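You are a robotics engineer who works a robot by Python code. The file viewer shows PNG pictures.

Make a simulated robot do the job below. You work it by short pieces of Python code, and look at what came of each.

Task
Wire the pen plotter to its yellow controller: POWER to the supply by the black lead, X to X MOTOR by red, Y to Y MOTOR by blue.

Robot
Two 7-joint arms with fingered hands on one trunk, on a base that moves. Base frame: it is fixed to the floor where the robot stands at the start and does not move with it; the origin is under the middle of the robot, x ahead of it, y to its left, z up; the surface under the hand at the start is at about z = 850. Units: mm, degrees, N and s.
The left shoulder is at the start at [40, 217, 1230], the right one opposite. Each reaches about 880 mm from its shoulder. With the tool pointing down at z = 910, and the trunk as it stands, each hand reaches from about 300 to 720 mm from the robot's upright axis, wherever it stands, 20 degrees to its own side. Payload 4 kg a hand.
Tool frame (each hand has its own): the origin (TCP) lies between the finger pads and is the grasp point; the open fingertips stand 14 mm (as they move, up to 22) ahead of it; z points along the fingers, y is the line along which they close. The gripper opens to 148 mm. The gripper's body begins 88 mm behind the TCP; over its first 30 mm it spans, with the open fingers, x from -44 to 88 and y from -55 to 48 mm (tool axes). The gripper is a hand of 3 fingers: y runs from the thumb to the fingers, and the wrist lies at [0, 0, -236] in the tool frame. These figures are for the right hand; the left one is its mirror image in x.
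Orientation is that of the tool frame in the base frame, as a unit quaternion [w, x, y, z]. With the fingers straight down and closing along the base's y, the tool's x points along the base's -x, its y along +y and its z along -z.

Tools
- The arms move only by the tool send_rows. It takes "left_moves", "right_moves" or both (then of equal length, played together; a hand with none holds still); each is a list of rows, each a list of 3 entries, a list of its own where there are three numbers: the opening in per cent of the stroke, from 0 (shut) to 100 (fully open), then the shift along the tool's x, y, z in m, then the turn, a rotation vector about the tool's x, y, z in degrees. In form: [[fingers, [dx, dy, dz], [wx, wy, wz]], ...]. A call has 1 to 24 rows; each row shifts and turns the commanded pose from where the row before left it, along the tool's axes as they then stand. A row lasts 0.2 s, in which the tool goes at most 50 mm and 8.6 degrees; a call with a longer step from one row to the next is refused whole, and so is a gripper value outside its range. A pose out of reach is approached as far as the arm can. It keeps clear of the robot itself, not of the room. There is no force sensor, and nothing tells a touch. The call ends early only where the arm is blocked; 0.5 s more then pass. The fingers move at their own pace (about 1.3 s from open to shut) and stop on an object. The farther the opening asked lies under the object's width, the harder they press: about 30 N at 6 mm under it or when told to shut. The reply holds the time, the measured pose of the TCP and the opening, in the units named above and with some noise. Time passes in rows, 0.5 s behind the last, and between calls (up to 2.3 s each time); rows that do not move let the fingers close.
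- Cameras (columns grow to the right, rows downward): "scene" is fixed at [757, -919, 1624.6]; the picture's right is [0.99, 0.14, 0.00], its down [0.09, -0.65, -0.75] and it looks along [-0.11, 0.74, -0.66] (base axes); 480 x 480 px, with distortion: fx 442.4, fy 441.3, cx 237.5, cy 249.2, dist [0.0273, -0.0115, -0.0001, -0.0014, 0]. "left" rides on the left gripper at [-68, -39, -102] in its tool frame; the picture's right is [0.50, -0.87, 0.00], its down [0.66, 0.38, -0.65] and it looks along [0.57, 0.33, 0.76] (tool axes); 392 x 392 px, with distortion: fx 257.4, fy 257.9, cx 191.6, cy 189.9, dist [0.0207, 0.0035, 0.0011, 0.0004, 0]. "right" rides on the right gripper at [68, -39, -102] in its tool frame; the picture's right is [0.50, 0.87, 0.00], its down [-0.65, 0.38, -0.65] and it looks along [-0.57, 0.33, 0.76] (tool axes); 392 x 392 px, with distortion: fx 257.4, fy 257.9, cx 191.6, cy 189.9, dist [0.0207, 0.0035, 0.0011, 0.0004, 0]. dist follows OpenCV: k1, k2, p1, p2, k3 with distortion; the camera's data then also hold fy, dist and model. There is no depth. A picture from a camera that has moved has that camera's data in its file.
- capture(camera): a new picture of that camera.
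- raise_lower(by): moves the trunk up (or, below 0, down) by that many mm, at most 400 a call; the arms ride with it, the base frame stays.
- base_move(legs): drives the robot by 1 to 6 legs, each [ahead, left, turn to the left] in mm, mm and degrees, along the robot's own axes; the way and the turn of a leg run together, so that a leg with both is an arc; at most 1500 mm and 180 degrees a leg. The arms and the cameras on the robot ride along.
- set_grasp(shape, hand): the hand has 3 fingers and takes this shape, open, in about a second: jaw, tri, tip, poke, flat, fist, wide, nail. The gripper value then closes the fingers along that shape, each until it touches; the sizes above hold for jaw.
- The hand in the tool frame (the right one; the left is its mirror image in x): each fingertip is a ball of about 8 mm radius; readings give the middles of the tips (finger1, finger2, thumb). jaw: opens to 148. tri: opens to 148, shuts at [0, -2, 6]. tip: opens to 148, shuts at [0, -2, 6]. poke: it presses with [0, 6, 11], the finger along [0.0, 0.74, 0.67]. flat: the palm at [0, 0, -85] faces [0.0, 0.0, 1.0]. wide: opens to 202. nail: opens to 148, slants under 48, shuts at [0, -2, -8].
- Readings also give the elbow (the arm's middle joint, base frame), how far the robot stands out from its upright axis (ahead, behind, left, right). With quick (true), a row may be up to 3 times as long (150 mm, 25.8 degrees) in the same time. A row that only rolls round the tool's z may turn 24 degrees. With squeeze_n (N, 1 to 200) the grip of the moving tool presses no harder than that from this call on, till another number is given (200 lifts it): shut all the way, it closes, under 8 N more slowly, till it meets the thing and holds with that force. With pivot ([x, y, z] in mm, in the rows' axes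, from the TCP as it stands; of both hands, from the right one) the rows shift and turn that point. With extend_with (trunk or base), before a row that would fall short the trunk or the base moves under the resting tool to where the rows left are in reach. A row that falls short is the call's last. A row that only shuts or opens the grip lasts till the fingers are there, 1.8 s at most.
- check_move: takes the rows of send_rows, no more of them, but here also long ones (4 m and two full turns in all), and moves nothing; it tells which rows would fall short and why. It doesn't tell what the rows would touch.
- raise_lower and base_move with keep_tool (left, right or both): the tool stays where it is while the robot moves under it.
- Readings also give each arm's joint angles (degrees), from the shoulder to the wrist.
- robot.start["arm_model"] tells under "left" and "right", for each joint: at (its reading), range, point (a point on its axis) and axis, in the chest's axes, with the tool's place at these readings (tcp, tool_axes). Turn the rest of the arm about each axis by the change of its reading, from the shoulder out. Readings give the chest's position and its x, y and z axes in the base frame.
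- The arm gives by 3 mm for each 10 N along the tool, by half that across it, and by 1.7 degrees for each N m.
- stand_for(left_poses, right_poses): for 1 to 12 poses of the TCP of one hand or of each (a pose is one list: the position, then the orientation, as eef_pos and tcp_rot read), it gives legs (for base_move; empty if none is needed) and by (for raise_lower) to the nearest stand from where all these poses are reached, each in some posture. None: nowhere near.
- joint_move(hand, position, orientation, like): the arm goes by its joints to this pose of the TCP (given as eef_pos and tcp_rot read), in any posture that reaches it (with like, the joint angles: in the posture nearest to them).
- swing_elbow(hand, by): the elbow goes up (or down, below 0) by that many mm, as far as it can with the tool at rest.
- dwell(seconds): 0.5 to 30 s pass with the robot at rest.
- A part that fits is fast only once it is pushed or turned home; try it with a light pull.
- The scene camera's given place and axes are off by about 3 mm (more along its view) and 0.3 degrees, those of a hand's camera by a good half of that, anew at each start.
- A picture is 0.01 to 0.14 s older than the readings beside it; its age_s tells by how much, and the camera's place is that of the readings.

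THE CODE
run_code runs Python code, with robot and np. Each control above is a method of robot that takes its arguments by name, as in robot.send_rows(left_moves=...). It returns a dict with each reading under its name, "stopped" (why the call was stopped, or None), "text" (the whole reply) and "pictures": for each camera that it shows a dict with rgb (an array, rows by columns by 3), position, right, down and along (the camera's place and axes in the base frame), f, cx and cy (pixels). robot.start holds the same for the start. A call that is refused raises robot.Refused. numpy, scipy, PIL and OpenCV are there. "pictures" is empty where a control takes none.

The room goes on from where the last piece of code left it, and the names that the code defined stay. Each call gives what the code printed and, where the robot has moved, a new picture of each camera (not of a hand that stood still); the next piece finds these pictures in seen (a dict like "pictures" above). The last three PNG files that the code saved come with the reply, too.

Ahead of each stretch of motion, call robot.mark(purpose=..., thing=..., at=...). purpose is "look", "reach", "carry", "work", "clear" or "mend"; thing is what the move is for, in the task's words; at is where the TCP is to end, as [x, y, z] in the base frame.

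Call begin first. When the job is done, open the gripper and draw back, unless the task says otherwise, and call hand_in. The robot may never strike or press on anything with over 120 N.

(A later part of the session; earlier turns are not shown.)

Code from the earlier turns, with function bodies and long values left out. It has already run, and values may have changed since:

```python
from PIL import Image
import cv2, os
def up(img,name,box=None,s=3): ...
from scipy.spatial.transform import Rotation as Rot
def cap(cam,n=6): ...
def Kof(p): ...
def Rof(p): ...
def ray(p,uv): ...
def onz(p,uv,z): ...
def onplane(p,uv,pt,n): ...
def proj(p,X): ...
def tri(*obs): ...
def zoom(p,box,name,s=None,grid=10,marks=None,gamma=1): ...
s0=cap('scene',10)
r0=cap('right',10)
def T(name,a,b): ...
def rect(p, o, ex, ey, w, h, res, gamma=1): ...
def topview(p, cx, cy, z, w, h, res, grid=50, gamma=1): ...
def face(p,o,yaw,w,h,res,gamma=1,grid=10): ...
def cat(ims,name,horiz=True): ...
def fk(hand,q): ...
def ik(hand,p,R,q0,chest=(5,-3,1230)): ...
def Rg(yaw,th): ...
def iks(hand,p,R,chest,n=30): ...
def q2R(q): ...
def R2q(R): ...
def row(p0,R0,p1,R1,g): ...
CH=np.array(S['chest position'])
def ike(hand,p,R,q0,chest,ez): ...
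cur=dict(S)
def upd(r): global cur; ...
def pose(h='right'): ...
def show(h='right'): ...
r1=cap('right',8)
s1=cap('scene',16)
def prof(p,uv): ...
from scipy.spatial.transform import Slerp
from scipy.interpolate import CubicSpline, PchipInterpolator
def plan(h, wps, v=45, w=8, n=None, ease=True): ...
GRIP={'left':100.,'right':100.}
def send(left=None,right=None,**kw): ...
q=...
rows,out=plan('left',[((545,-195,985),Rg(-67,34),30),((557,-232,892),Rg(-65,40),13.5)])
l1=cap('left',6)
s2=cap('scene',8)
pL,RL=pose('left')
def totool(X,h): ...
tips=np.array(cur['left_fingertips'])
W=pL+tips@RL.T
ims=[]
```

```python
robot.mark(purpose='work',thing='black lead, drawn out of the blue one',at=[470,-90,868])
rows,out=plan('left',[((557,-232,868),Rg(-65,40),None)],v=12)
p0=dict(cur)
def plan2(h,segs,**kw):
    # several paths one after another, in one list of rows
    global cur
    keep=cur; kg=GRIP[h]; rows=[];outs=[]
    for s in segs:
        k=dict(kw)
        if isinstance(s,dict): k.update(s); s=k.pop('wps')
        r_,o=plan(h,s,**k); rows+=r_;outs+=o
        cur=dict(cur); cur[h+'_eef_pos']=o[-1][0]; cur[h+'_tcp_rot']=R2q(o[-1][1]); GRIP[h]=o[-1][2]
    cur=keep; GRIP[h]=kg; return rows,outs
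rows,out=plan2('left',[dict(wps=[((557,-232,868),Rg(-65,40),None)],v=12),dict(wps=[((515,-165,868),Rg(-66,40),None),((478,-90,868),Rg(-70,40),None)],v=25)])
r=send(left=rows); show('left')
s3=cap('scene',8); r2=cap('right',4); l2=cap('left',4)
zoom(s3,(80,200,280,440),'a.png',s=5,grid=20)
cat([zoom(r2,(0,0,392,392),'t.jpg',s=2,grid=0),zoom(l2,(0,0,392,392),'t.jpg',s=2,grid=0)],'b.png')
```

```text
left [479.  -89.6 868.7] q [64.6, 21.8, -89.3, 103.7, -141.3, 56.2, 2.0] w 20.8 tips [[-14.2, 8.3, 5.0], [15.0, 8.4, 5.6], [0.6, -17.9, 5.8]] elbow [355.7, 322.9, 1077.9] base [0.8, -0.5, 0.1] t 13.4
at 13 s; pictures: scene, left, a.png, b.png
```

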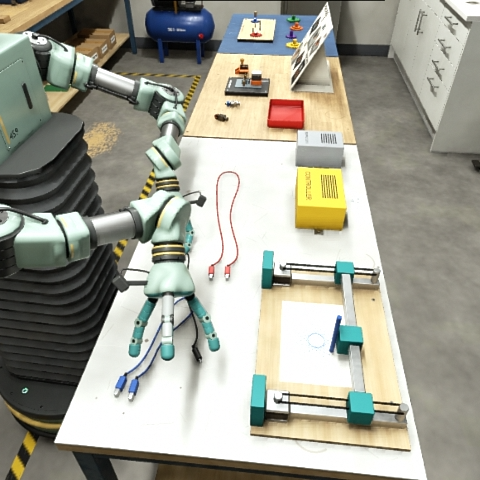

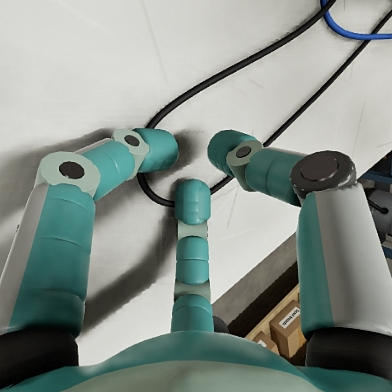

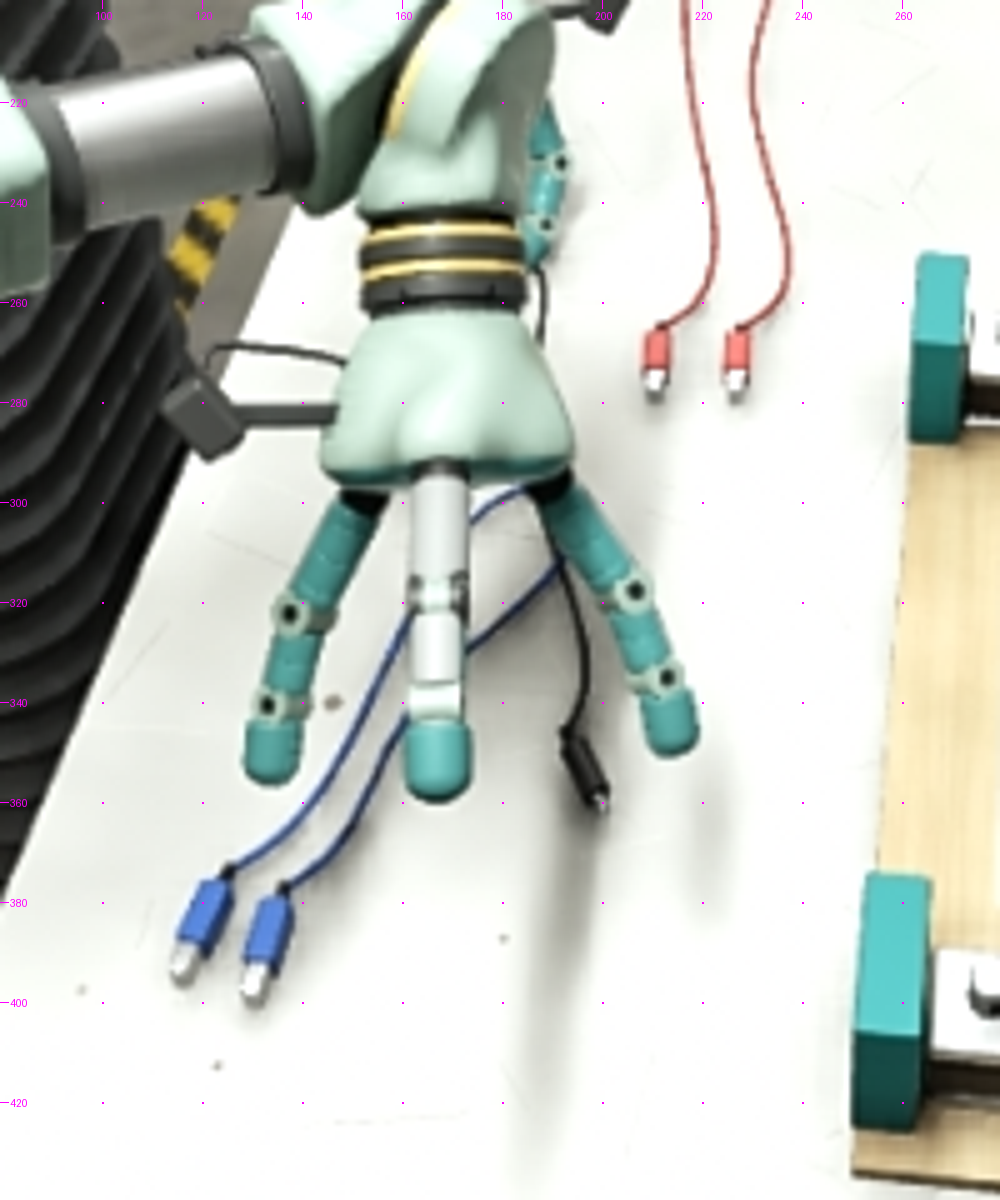

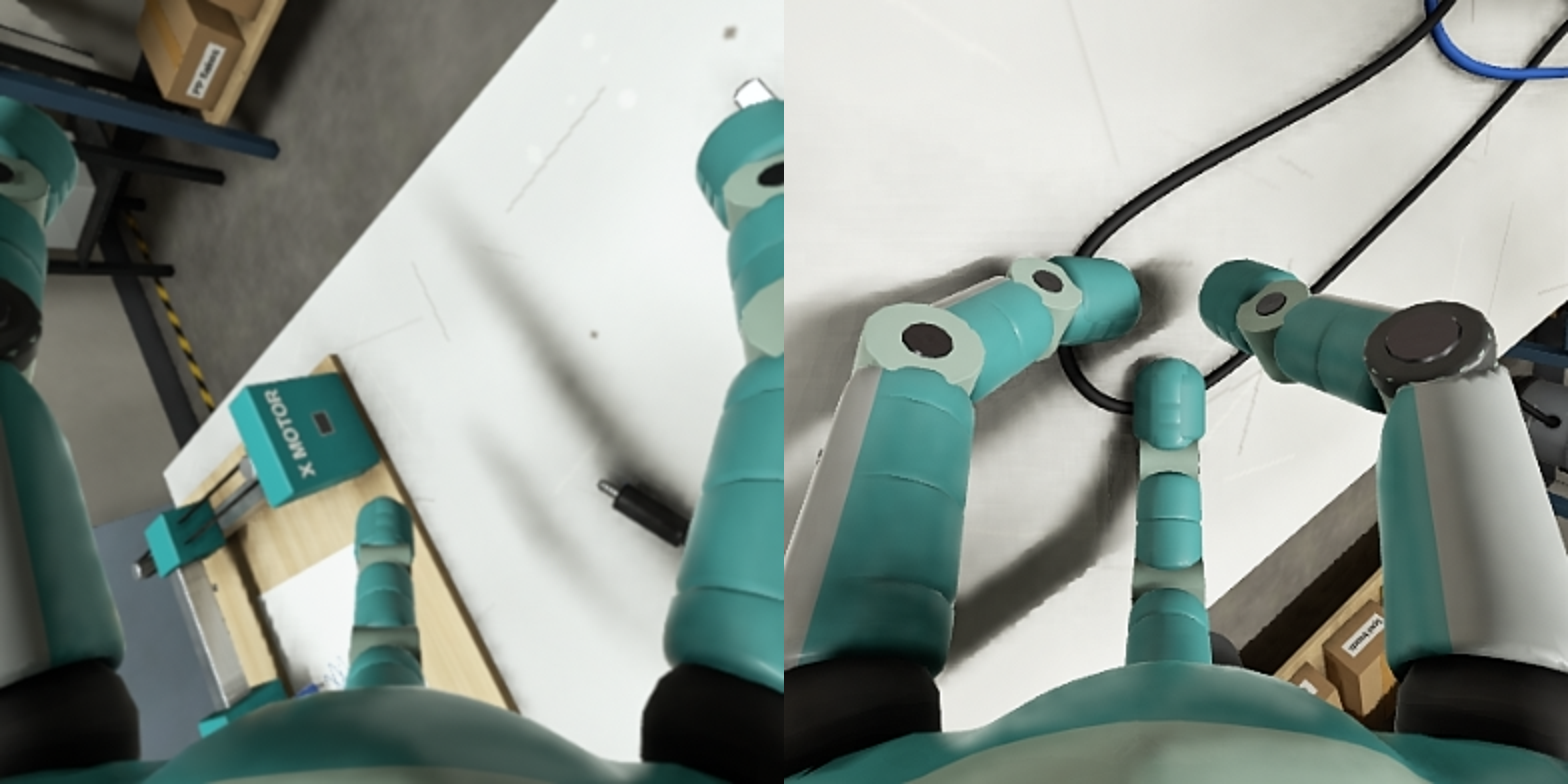

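```python
for nm,uv in [('b1 back',(124,376.5)),('b1 front',(118,388.5)),('b2 back',(135.3,379.5)),('b2 front',(131.3,392))]: print(nm,onz(s3,uv,860))
def ball_off(R,r): return R@np.array([0,.5*r,6.])   # middle between the two lower fingertips, from the TCP
def g2r(g): return 8+74*g/100
def r2g(r): return (r-8)/74*100
Rp=Rg(-100,40); tp=np.array([481,-477,871+30.])-ball_off(Rp,15.6)
rows,out=plan('right',[((500,-474,955),Rg(-95,42),25),(tp,Rp,r2g(15.6))])
print(len(rows),robot.check_move(right_moves=rows)['text'])
robot.mark(purpose='reach',thing='plugs of the blue lead, to hold them down',at=(tp-[0,0,31]).tolist())
r=send(right=rows); show()
r3=cap('right',6); s4=cap('scene',8)
zoom(r3,(0,0,392,392),'a.png',s=3,grid=20)
zoom(s4,(80,200,280,440),'b.png',s=5,grid=20)
```

```text
b1 back [ 466.46 -466.77  860.  ]
b1 front [ 463.94 -493.58  860.  ]
b2 back [ 490.48 -470.14  860.  ]
b2 front [ 491.53 -497.21  860.  ]
5 every row is in reach
right fingertips at the last pose, as now bent (base frame): [[416.0, -438.0, 881.0], [556.0, -463.0, 881.0], [469.0, -544.0, 961.0]]
right [ 479.3 -477.8  912. ] q [80.6, 51.5, -100.4, 92.6, 108.0, -132.8, 12.1] w 65.6 tips [[31.0, 17.4, 5.5], [-30.8, 17.8, 6.2], [0.2, -46.6, 5.5]] elbow [289.6, -486.7, 1182.2] base [0.8, -0.5, 0.1] t 14.9
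at 16 s; pictures: scene, right, a.png, b.png
```

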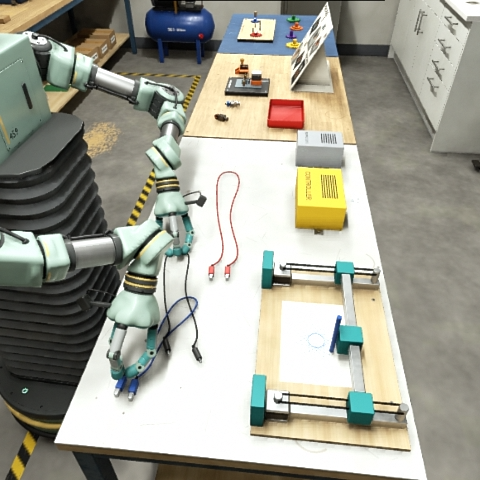

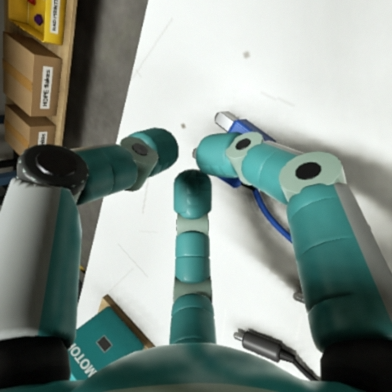

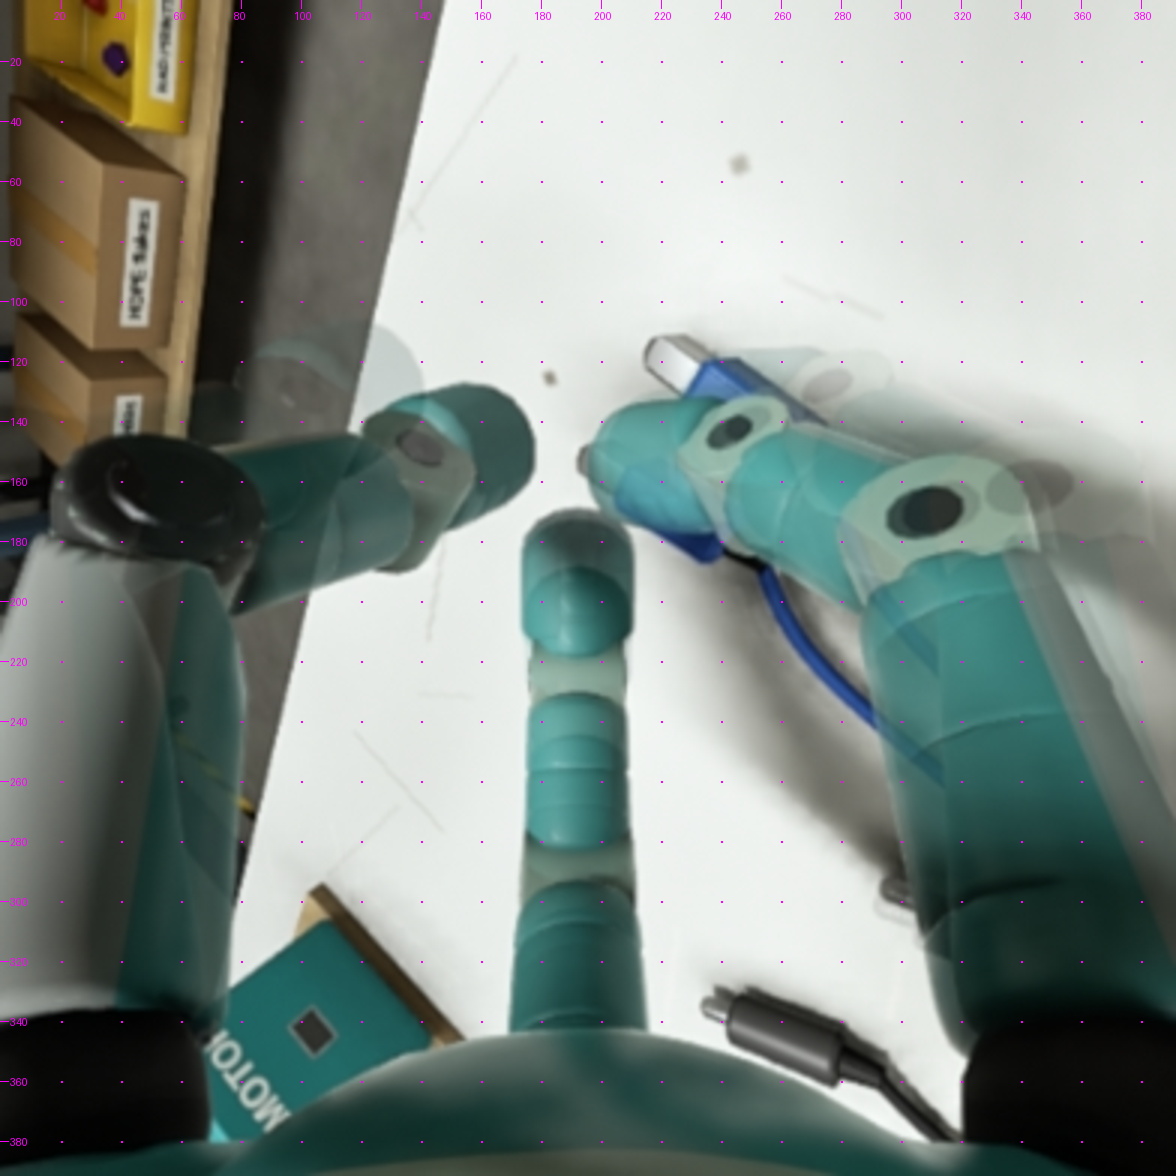

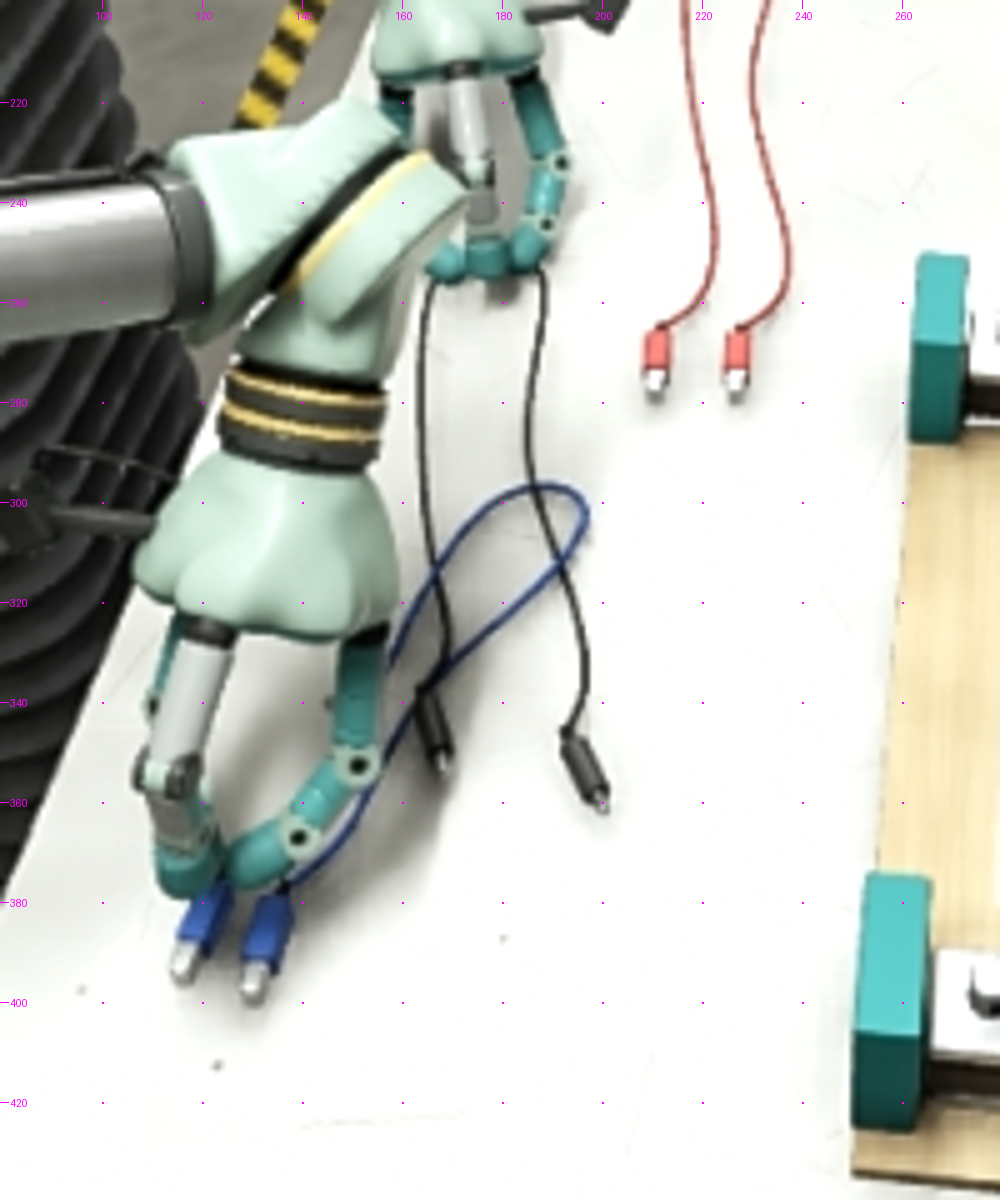

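```python
_cap=cap
def cap(cam,n=6):
    robot.capture(camera=cam); return _cap(cam,n)
r3=cap('right',6)
a=topview(r3,480,-485,857,100,80,.15,10); b=topview(s4,480,-485,857,100,80,.15,10); c=topview(r3,480,-485,863,100,80,.15,10); d=topview(s4,480,-485,863,100,80,.15,10)
cat([cat([a,b],'t.jpg'),cat([c,d],'t.jpg')],'a.png',False)
print(tri((r3,(182.7,125.3)),(s4,(122.8,412.6))), tri((r3,(245.7,54.3)),(r0,(141.5,32))), onz(r3,(245.7,54.3),850),onz(r0,(141.5,32),850),onz(s0,(95.8,397.5),850))
print(r3['position'], totool(r3['position'],'right'))
```

```text
(array([ 485.83, -532.2 ,  846.33]), [1.1, 1.1]) (array([ 424.38, -506.83,  850.06]), [0.5, 0.5]) [ 423.94 -506.59  850.  ] [ 424.86 -507.06  850.  ] [ 424.93 -512.21  850.  ]
[ 418.9 -429.5 1016.2] [  68.35  -38.59 -103.34]
at 16 s; pictures: a.png
```

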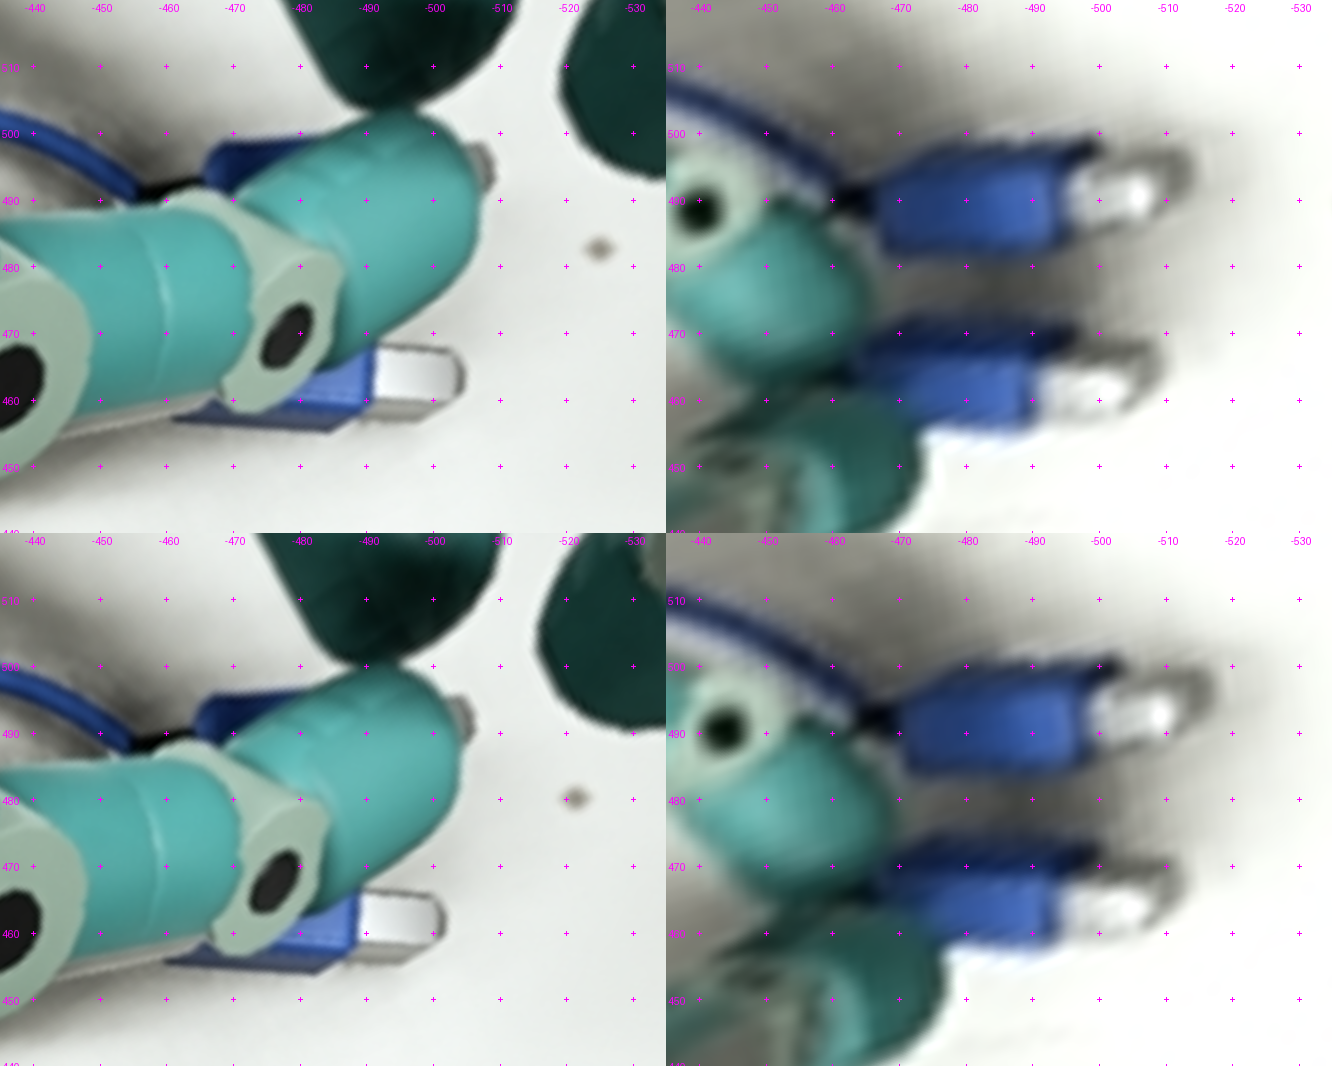

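```python
Rp=Rg(-96,40); tp=np.array([477.3,-477.5,869.3])-ball_off(Rp,15.6)
robot.mark(purpose='work',thing='plugs of the blue lead, held down',at=tp.tolist())
rows,out=plan('right',[(tp,Rp,None)],v=12)
r=send(right=rows); show()
def tipsW(h='right'): p,R=pose(h); return p+np.array(cur[h+'_fingertips'])@R.T
print(tp,tipsW())
r4=cap('right',6); s5=cap('scene',8)
zoom(r4,(100,60,320,280),'a.png',s=5,grid=20)
zoom(s5,(90,340,180,420),'b.png',s=10,grid=20)
```

```text
right [ 478.8 -478.9  882.9] q [75.6, 51.8, -98.4, 92.8, 99.6, -127.5, 6.5] w 15.4 tips [[13.5, 6.5, 5.2], [-12.9, 5.6, 5.4], [0.0, -15.5, 6.1]] elbow [281.9, -484.9, 1164.1] base [0.8, -0.5, 0.1] t 17.3
[ 477.08 -479.61  878.91] [[ 465.57 -475.84  874.71]
 [ 491.73 -479.44  875.19]
 [ 477.12 -494.61  888.17]]
at 17 s; pictures: scene, right, a.png, b.png
```

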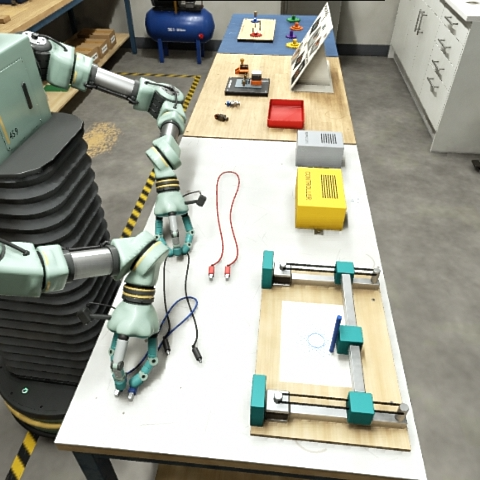

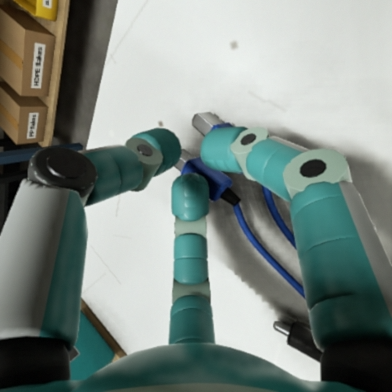

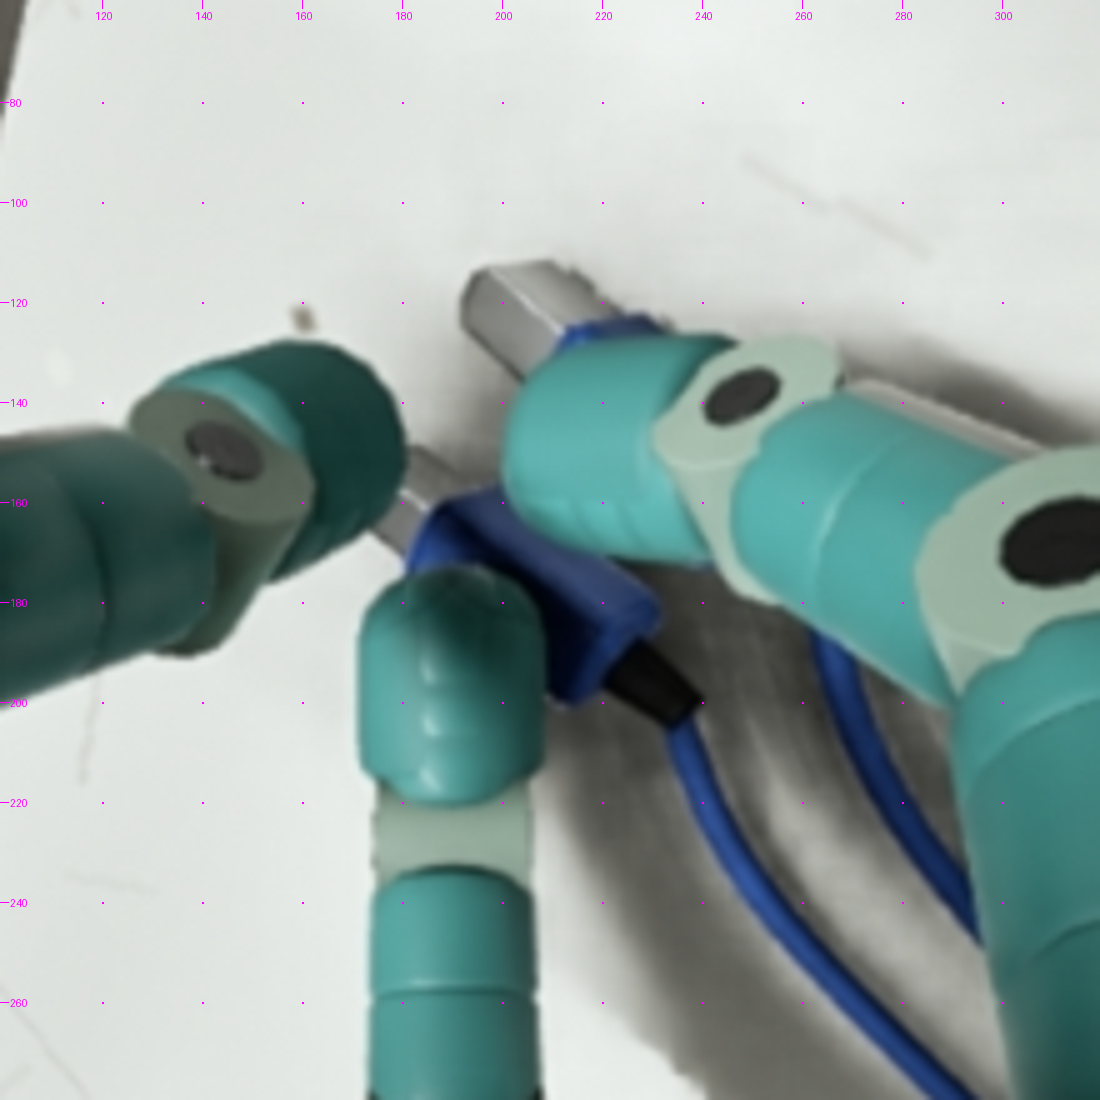

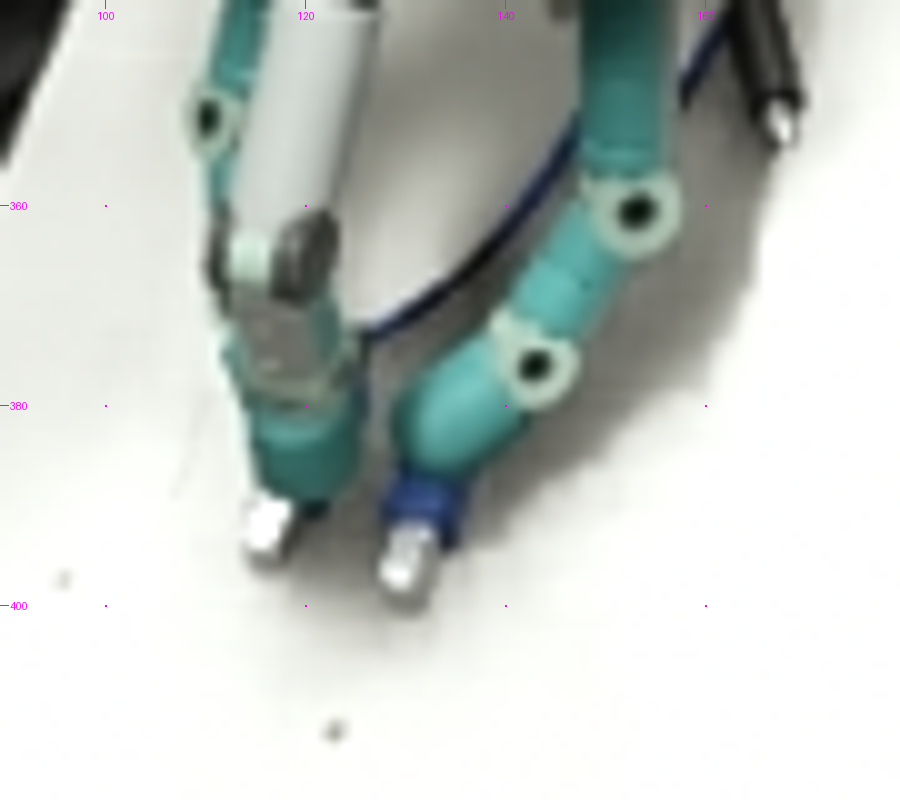

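```python
robot.mark(purpose='work',thing='black lead, drawn out of the blue one',at=[462,60,868])
rows,out=plan('left',[((462,60,868.3),Rg(-80,40),None)],v=22)
r=send(left=rows); show('left'); show()
s6=cap('scene',8); l3=cap('left',4)
zoom(s6,(90,190,250,400),'a.png',s=6,grid=20)
```

```text
left [461.2  59.4 871. ] q [66.6, 43.9, -91.2, 108.7, -111.8, 47.1, -32.1] w 20.4 tips [[-15.8, 8.4, 5.3], [15.2, 9.3, 6.7], [0.6, -17.9, 5.8]] elbow [302.0, 447.8, 1114.5] base [0.8, -0.5, 0.1] t 19.6
right [ 477.6 -478.8  883.9] q [75.7, 51.8, -98.3, 92.7, 99.5, -127.6, 6.5] w 14.6 tips [[13.0, 7.6, 5.3], [-11.7, 7.7, 5.9], [0.0, -15.5, 6.1]] elbow [281.9, -484.9, 1164.1] base [0.8, -0.5, 0.1] t 19.6
at 20 s; pictures: scene, left, a.png
```

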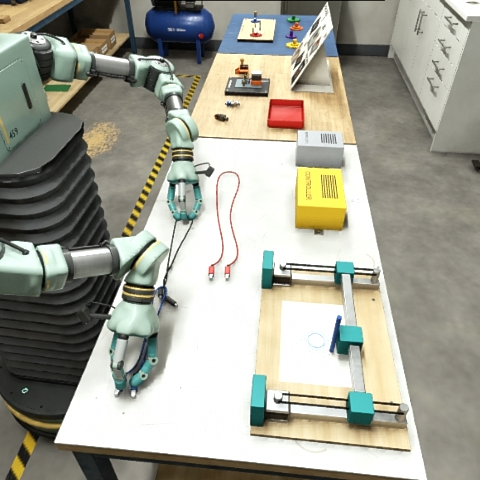

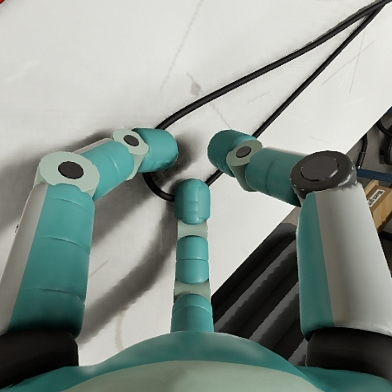

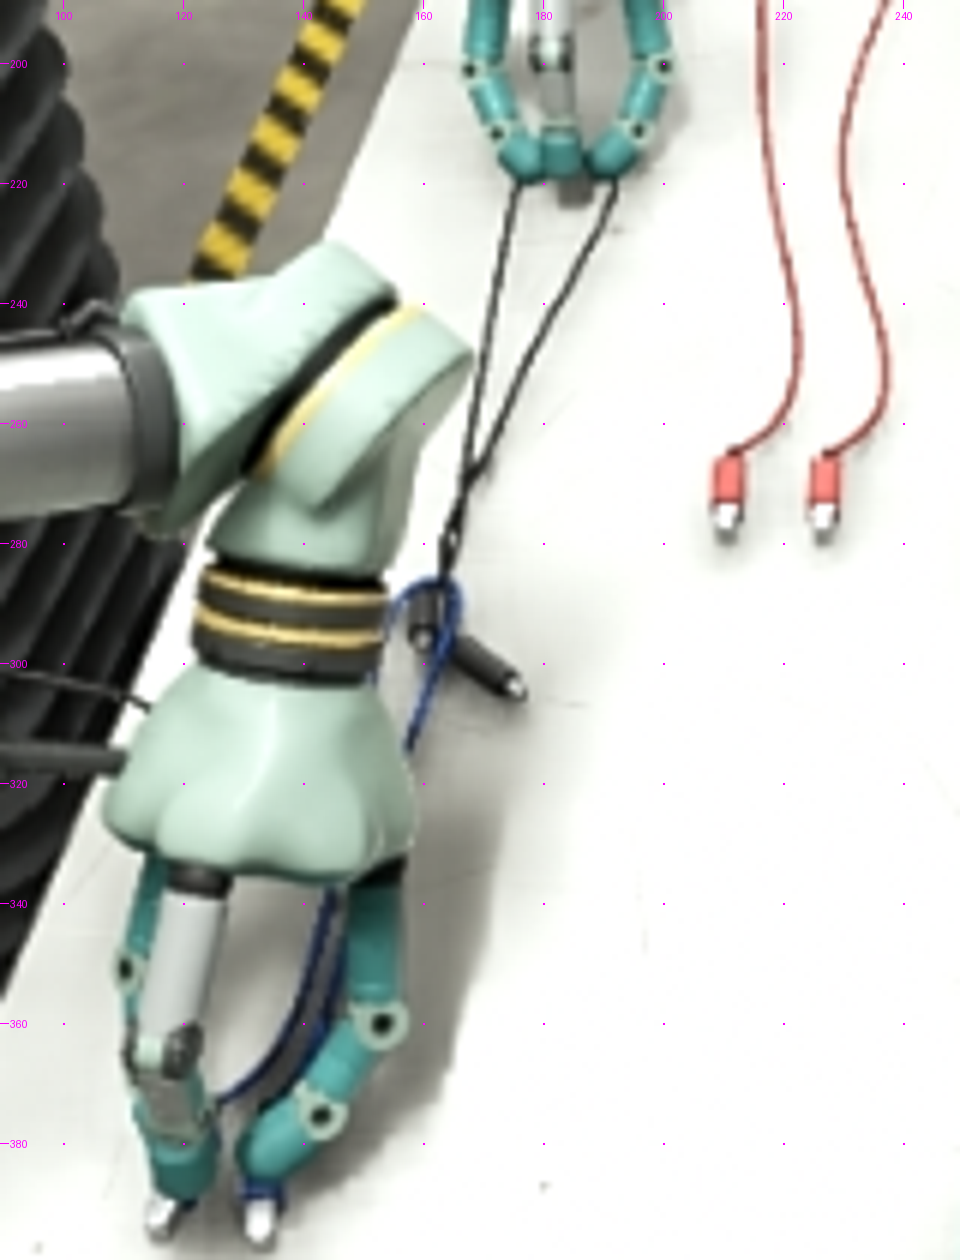

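```python
zoom(s6,(145,260,190,320),'a.png',s=16,grid=10,gamma=.7)
robot.mark(purpose='work',thing='black lead, drawn out of the blue one',at=[461,90,868])
rows,out=plan('left',[((461,90,868.8),None,None)],v=8)
r=send(left=rows); show('left'); show()
s7=cap('scene',10); r5=cap('right',4)
zoom(s7,(100,190,220,410),'b.png',s=6,grid=20,gamma=.7)
zoom(r5,(100,60,320,280),'c.png',s=4,grid=20)
```

```text
left [460.2  89.2 869.6] q [66.1, 47.6, -90.7, 108.1, -106.1, 46.7, -39.2] w 21.2 tips [[-14.9, 8.3, 4.4], [15.8, 8.4, 5.2], [0.6, -17.9, 5.8]] elbow [283.9, 467.0, 1120.0] base [0.8, -0.5, 0.1] t 21.3
right [ 478.4 -477.7  883.5] q [75.7, 51.7, -98.3, 92.6, 99.7, -127.6, 6.5] w 14.9 tips [[13.0, 7.9, 6.6], [-13.5, 7.6, 7.1], [0.0, -15.5, 6.1]] elbow [280.7, -482.3, 1162.6] base [0.8, -0.5, 0.1] t 21.3
at 22 s; pictures: scene, left, a.png, b.png, c.png
```

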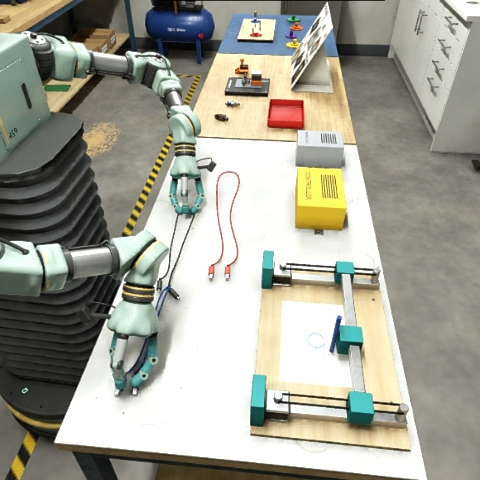

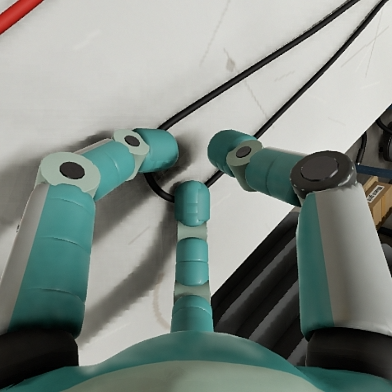

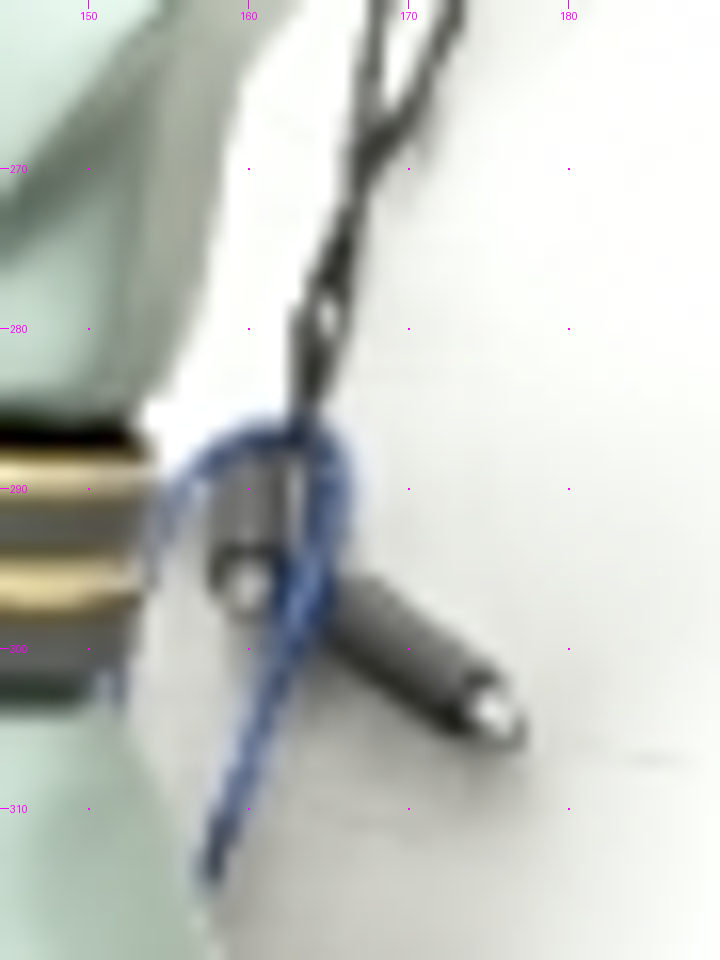

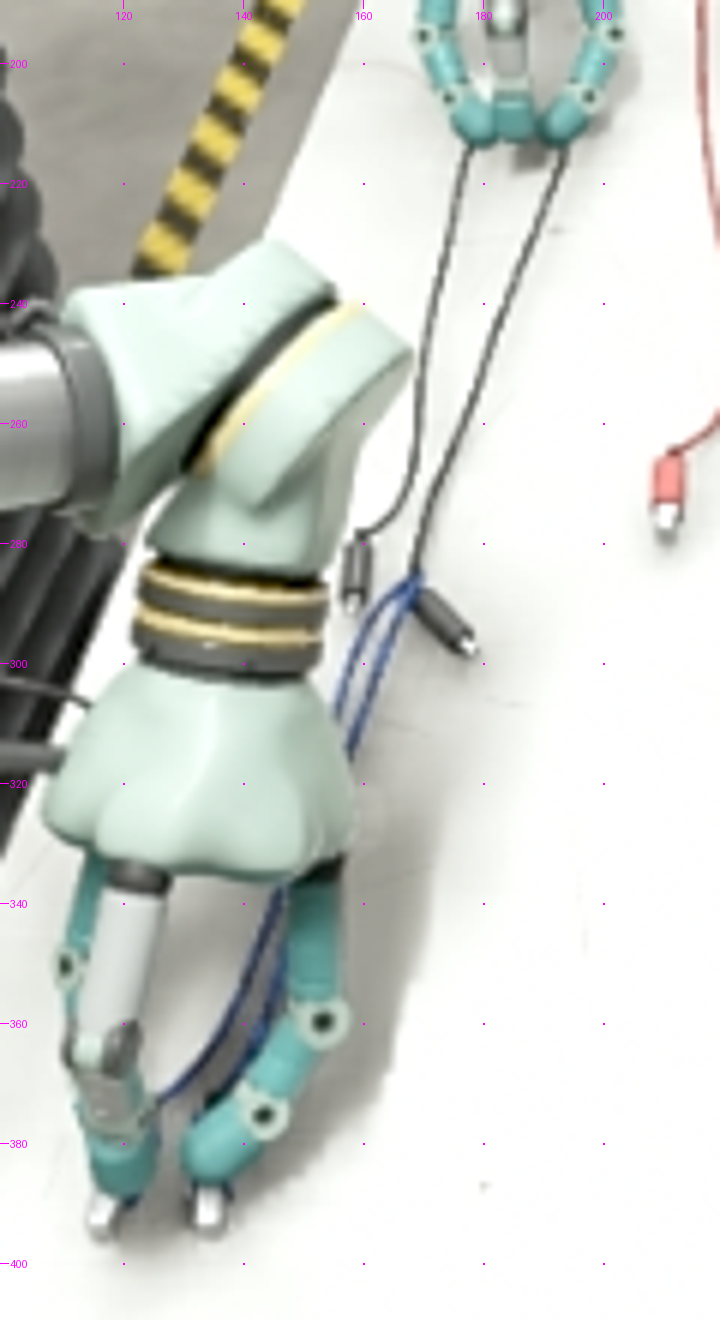

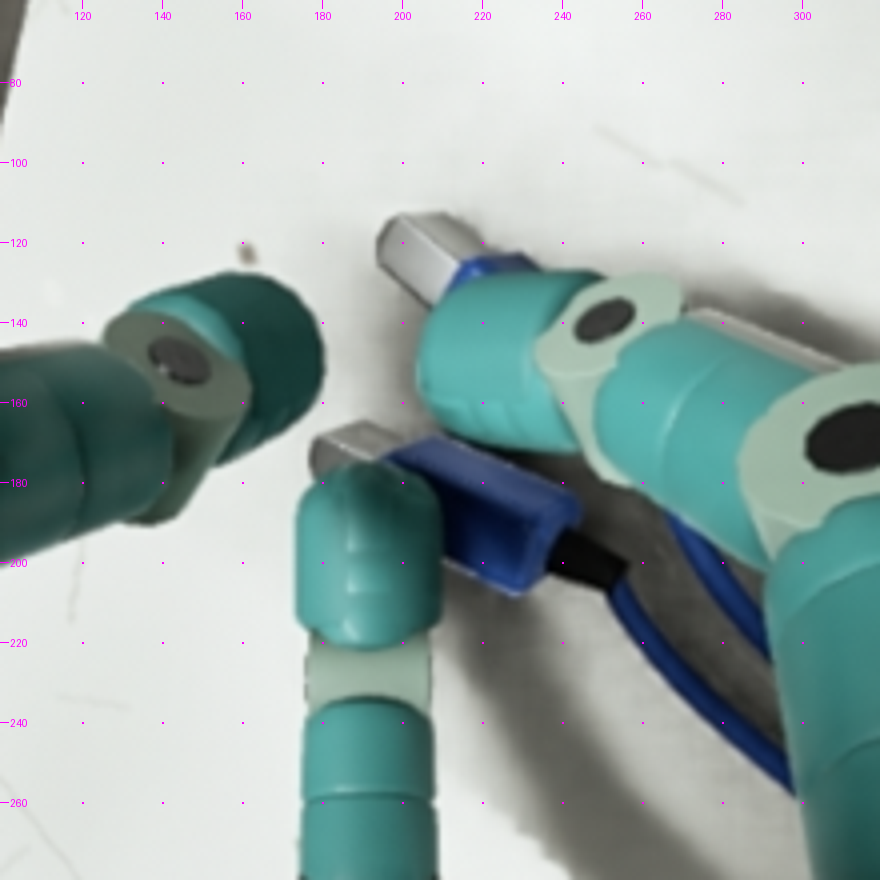

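```python
s7=cap('scene',24); r5=cap('right',8)
zoom(s7,(148,265,188,320),'a.png',s=18,grid=10,gamma=.8)
cat([topview(r5,480,-475,866,100,80,.15,10),topview(r3,480,-475,866,100,80,.15,10)],'b.png')
print(tipsW(), r5['position'],r4['position'],r3['position'])
for uv in [(168.5,285),(178,298),(159,278.5),(158,291)]: print(onz(s7,uv,856))
```

```text
[[ 465.67 -474.55  873.35]
 [ 491.97 -477.84  873.2 ]
 [ 476.75 -493.41  888.78]] [ 414.7 -434.4  988.6] [ 414.1 -436.2  987.2] [ 418.9 -429.5 1016.2]
[ 486.36 -208.11  856.  ]
[ 519.21 -245.94  856.  ]
[ 457.73 -189.96  856.  ]
[ 466.91 -230.85  856.  ]
at 22 s; pictures: a.png, b.png
```

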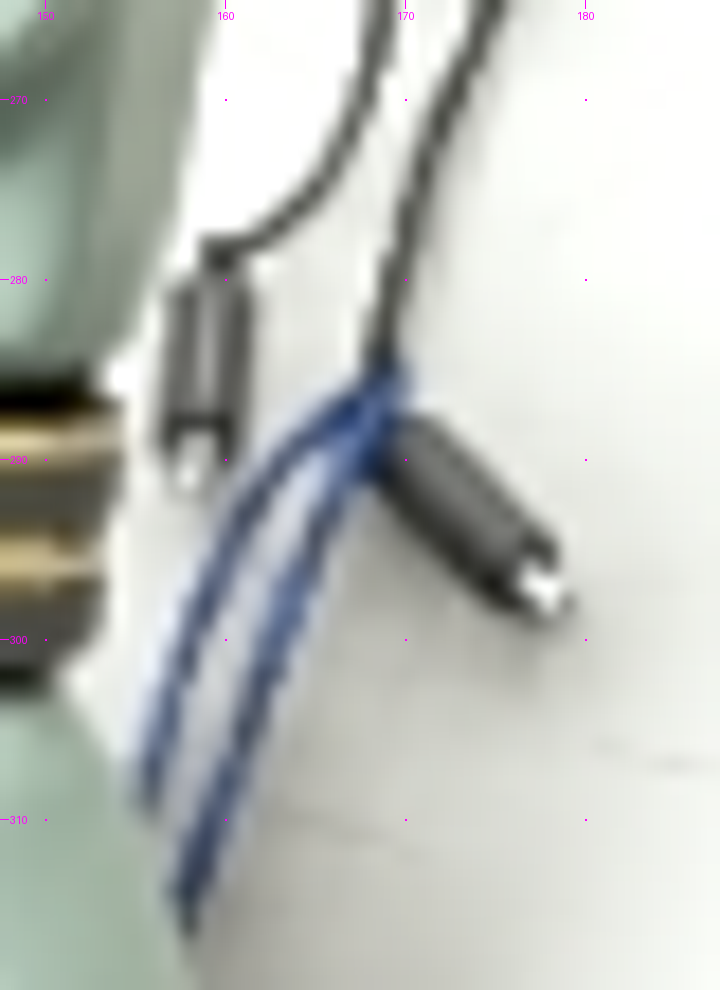

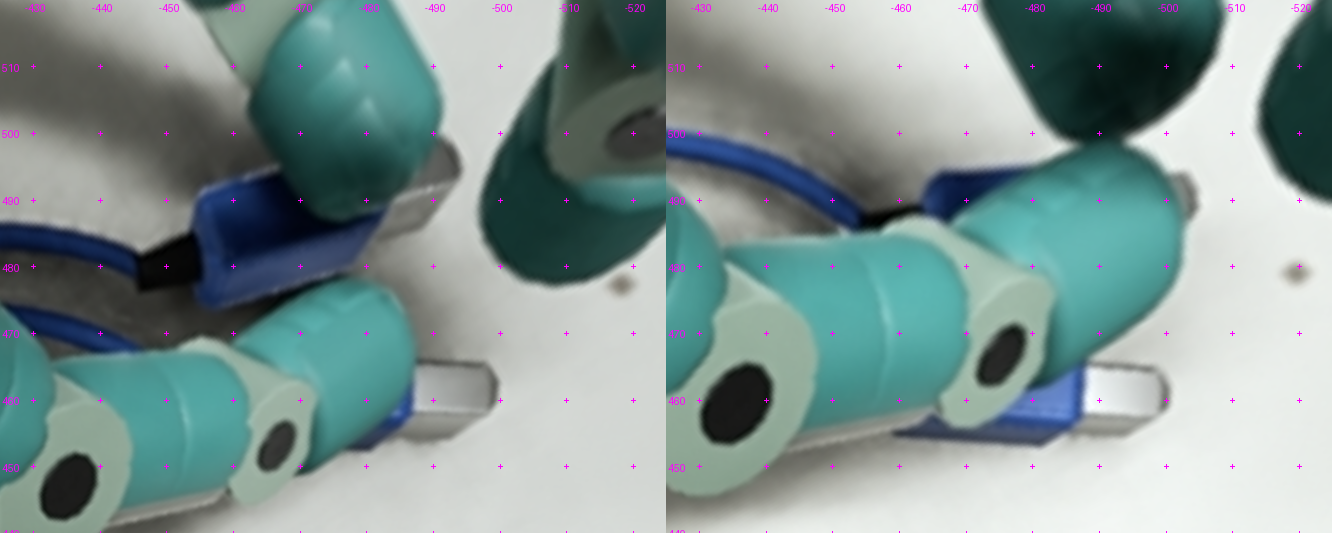

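```python
zoom(r5,(170,155,265,220),'a.png',s=12,grid=10,gamma=.55)
zoom(r3,(205,100,285,150),'b.png',s=14,grid=10,gamma=.8)
zoom(r1,(330,0,380,50),'c.png',s=18,grid=10,gamma=.8)
```

```text
at 22 s; pictures: a.png, b.png, c.png
```

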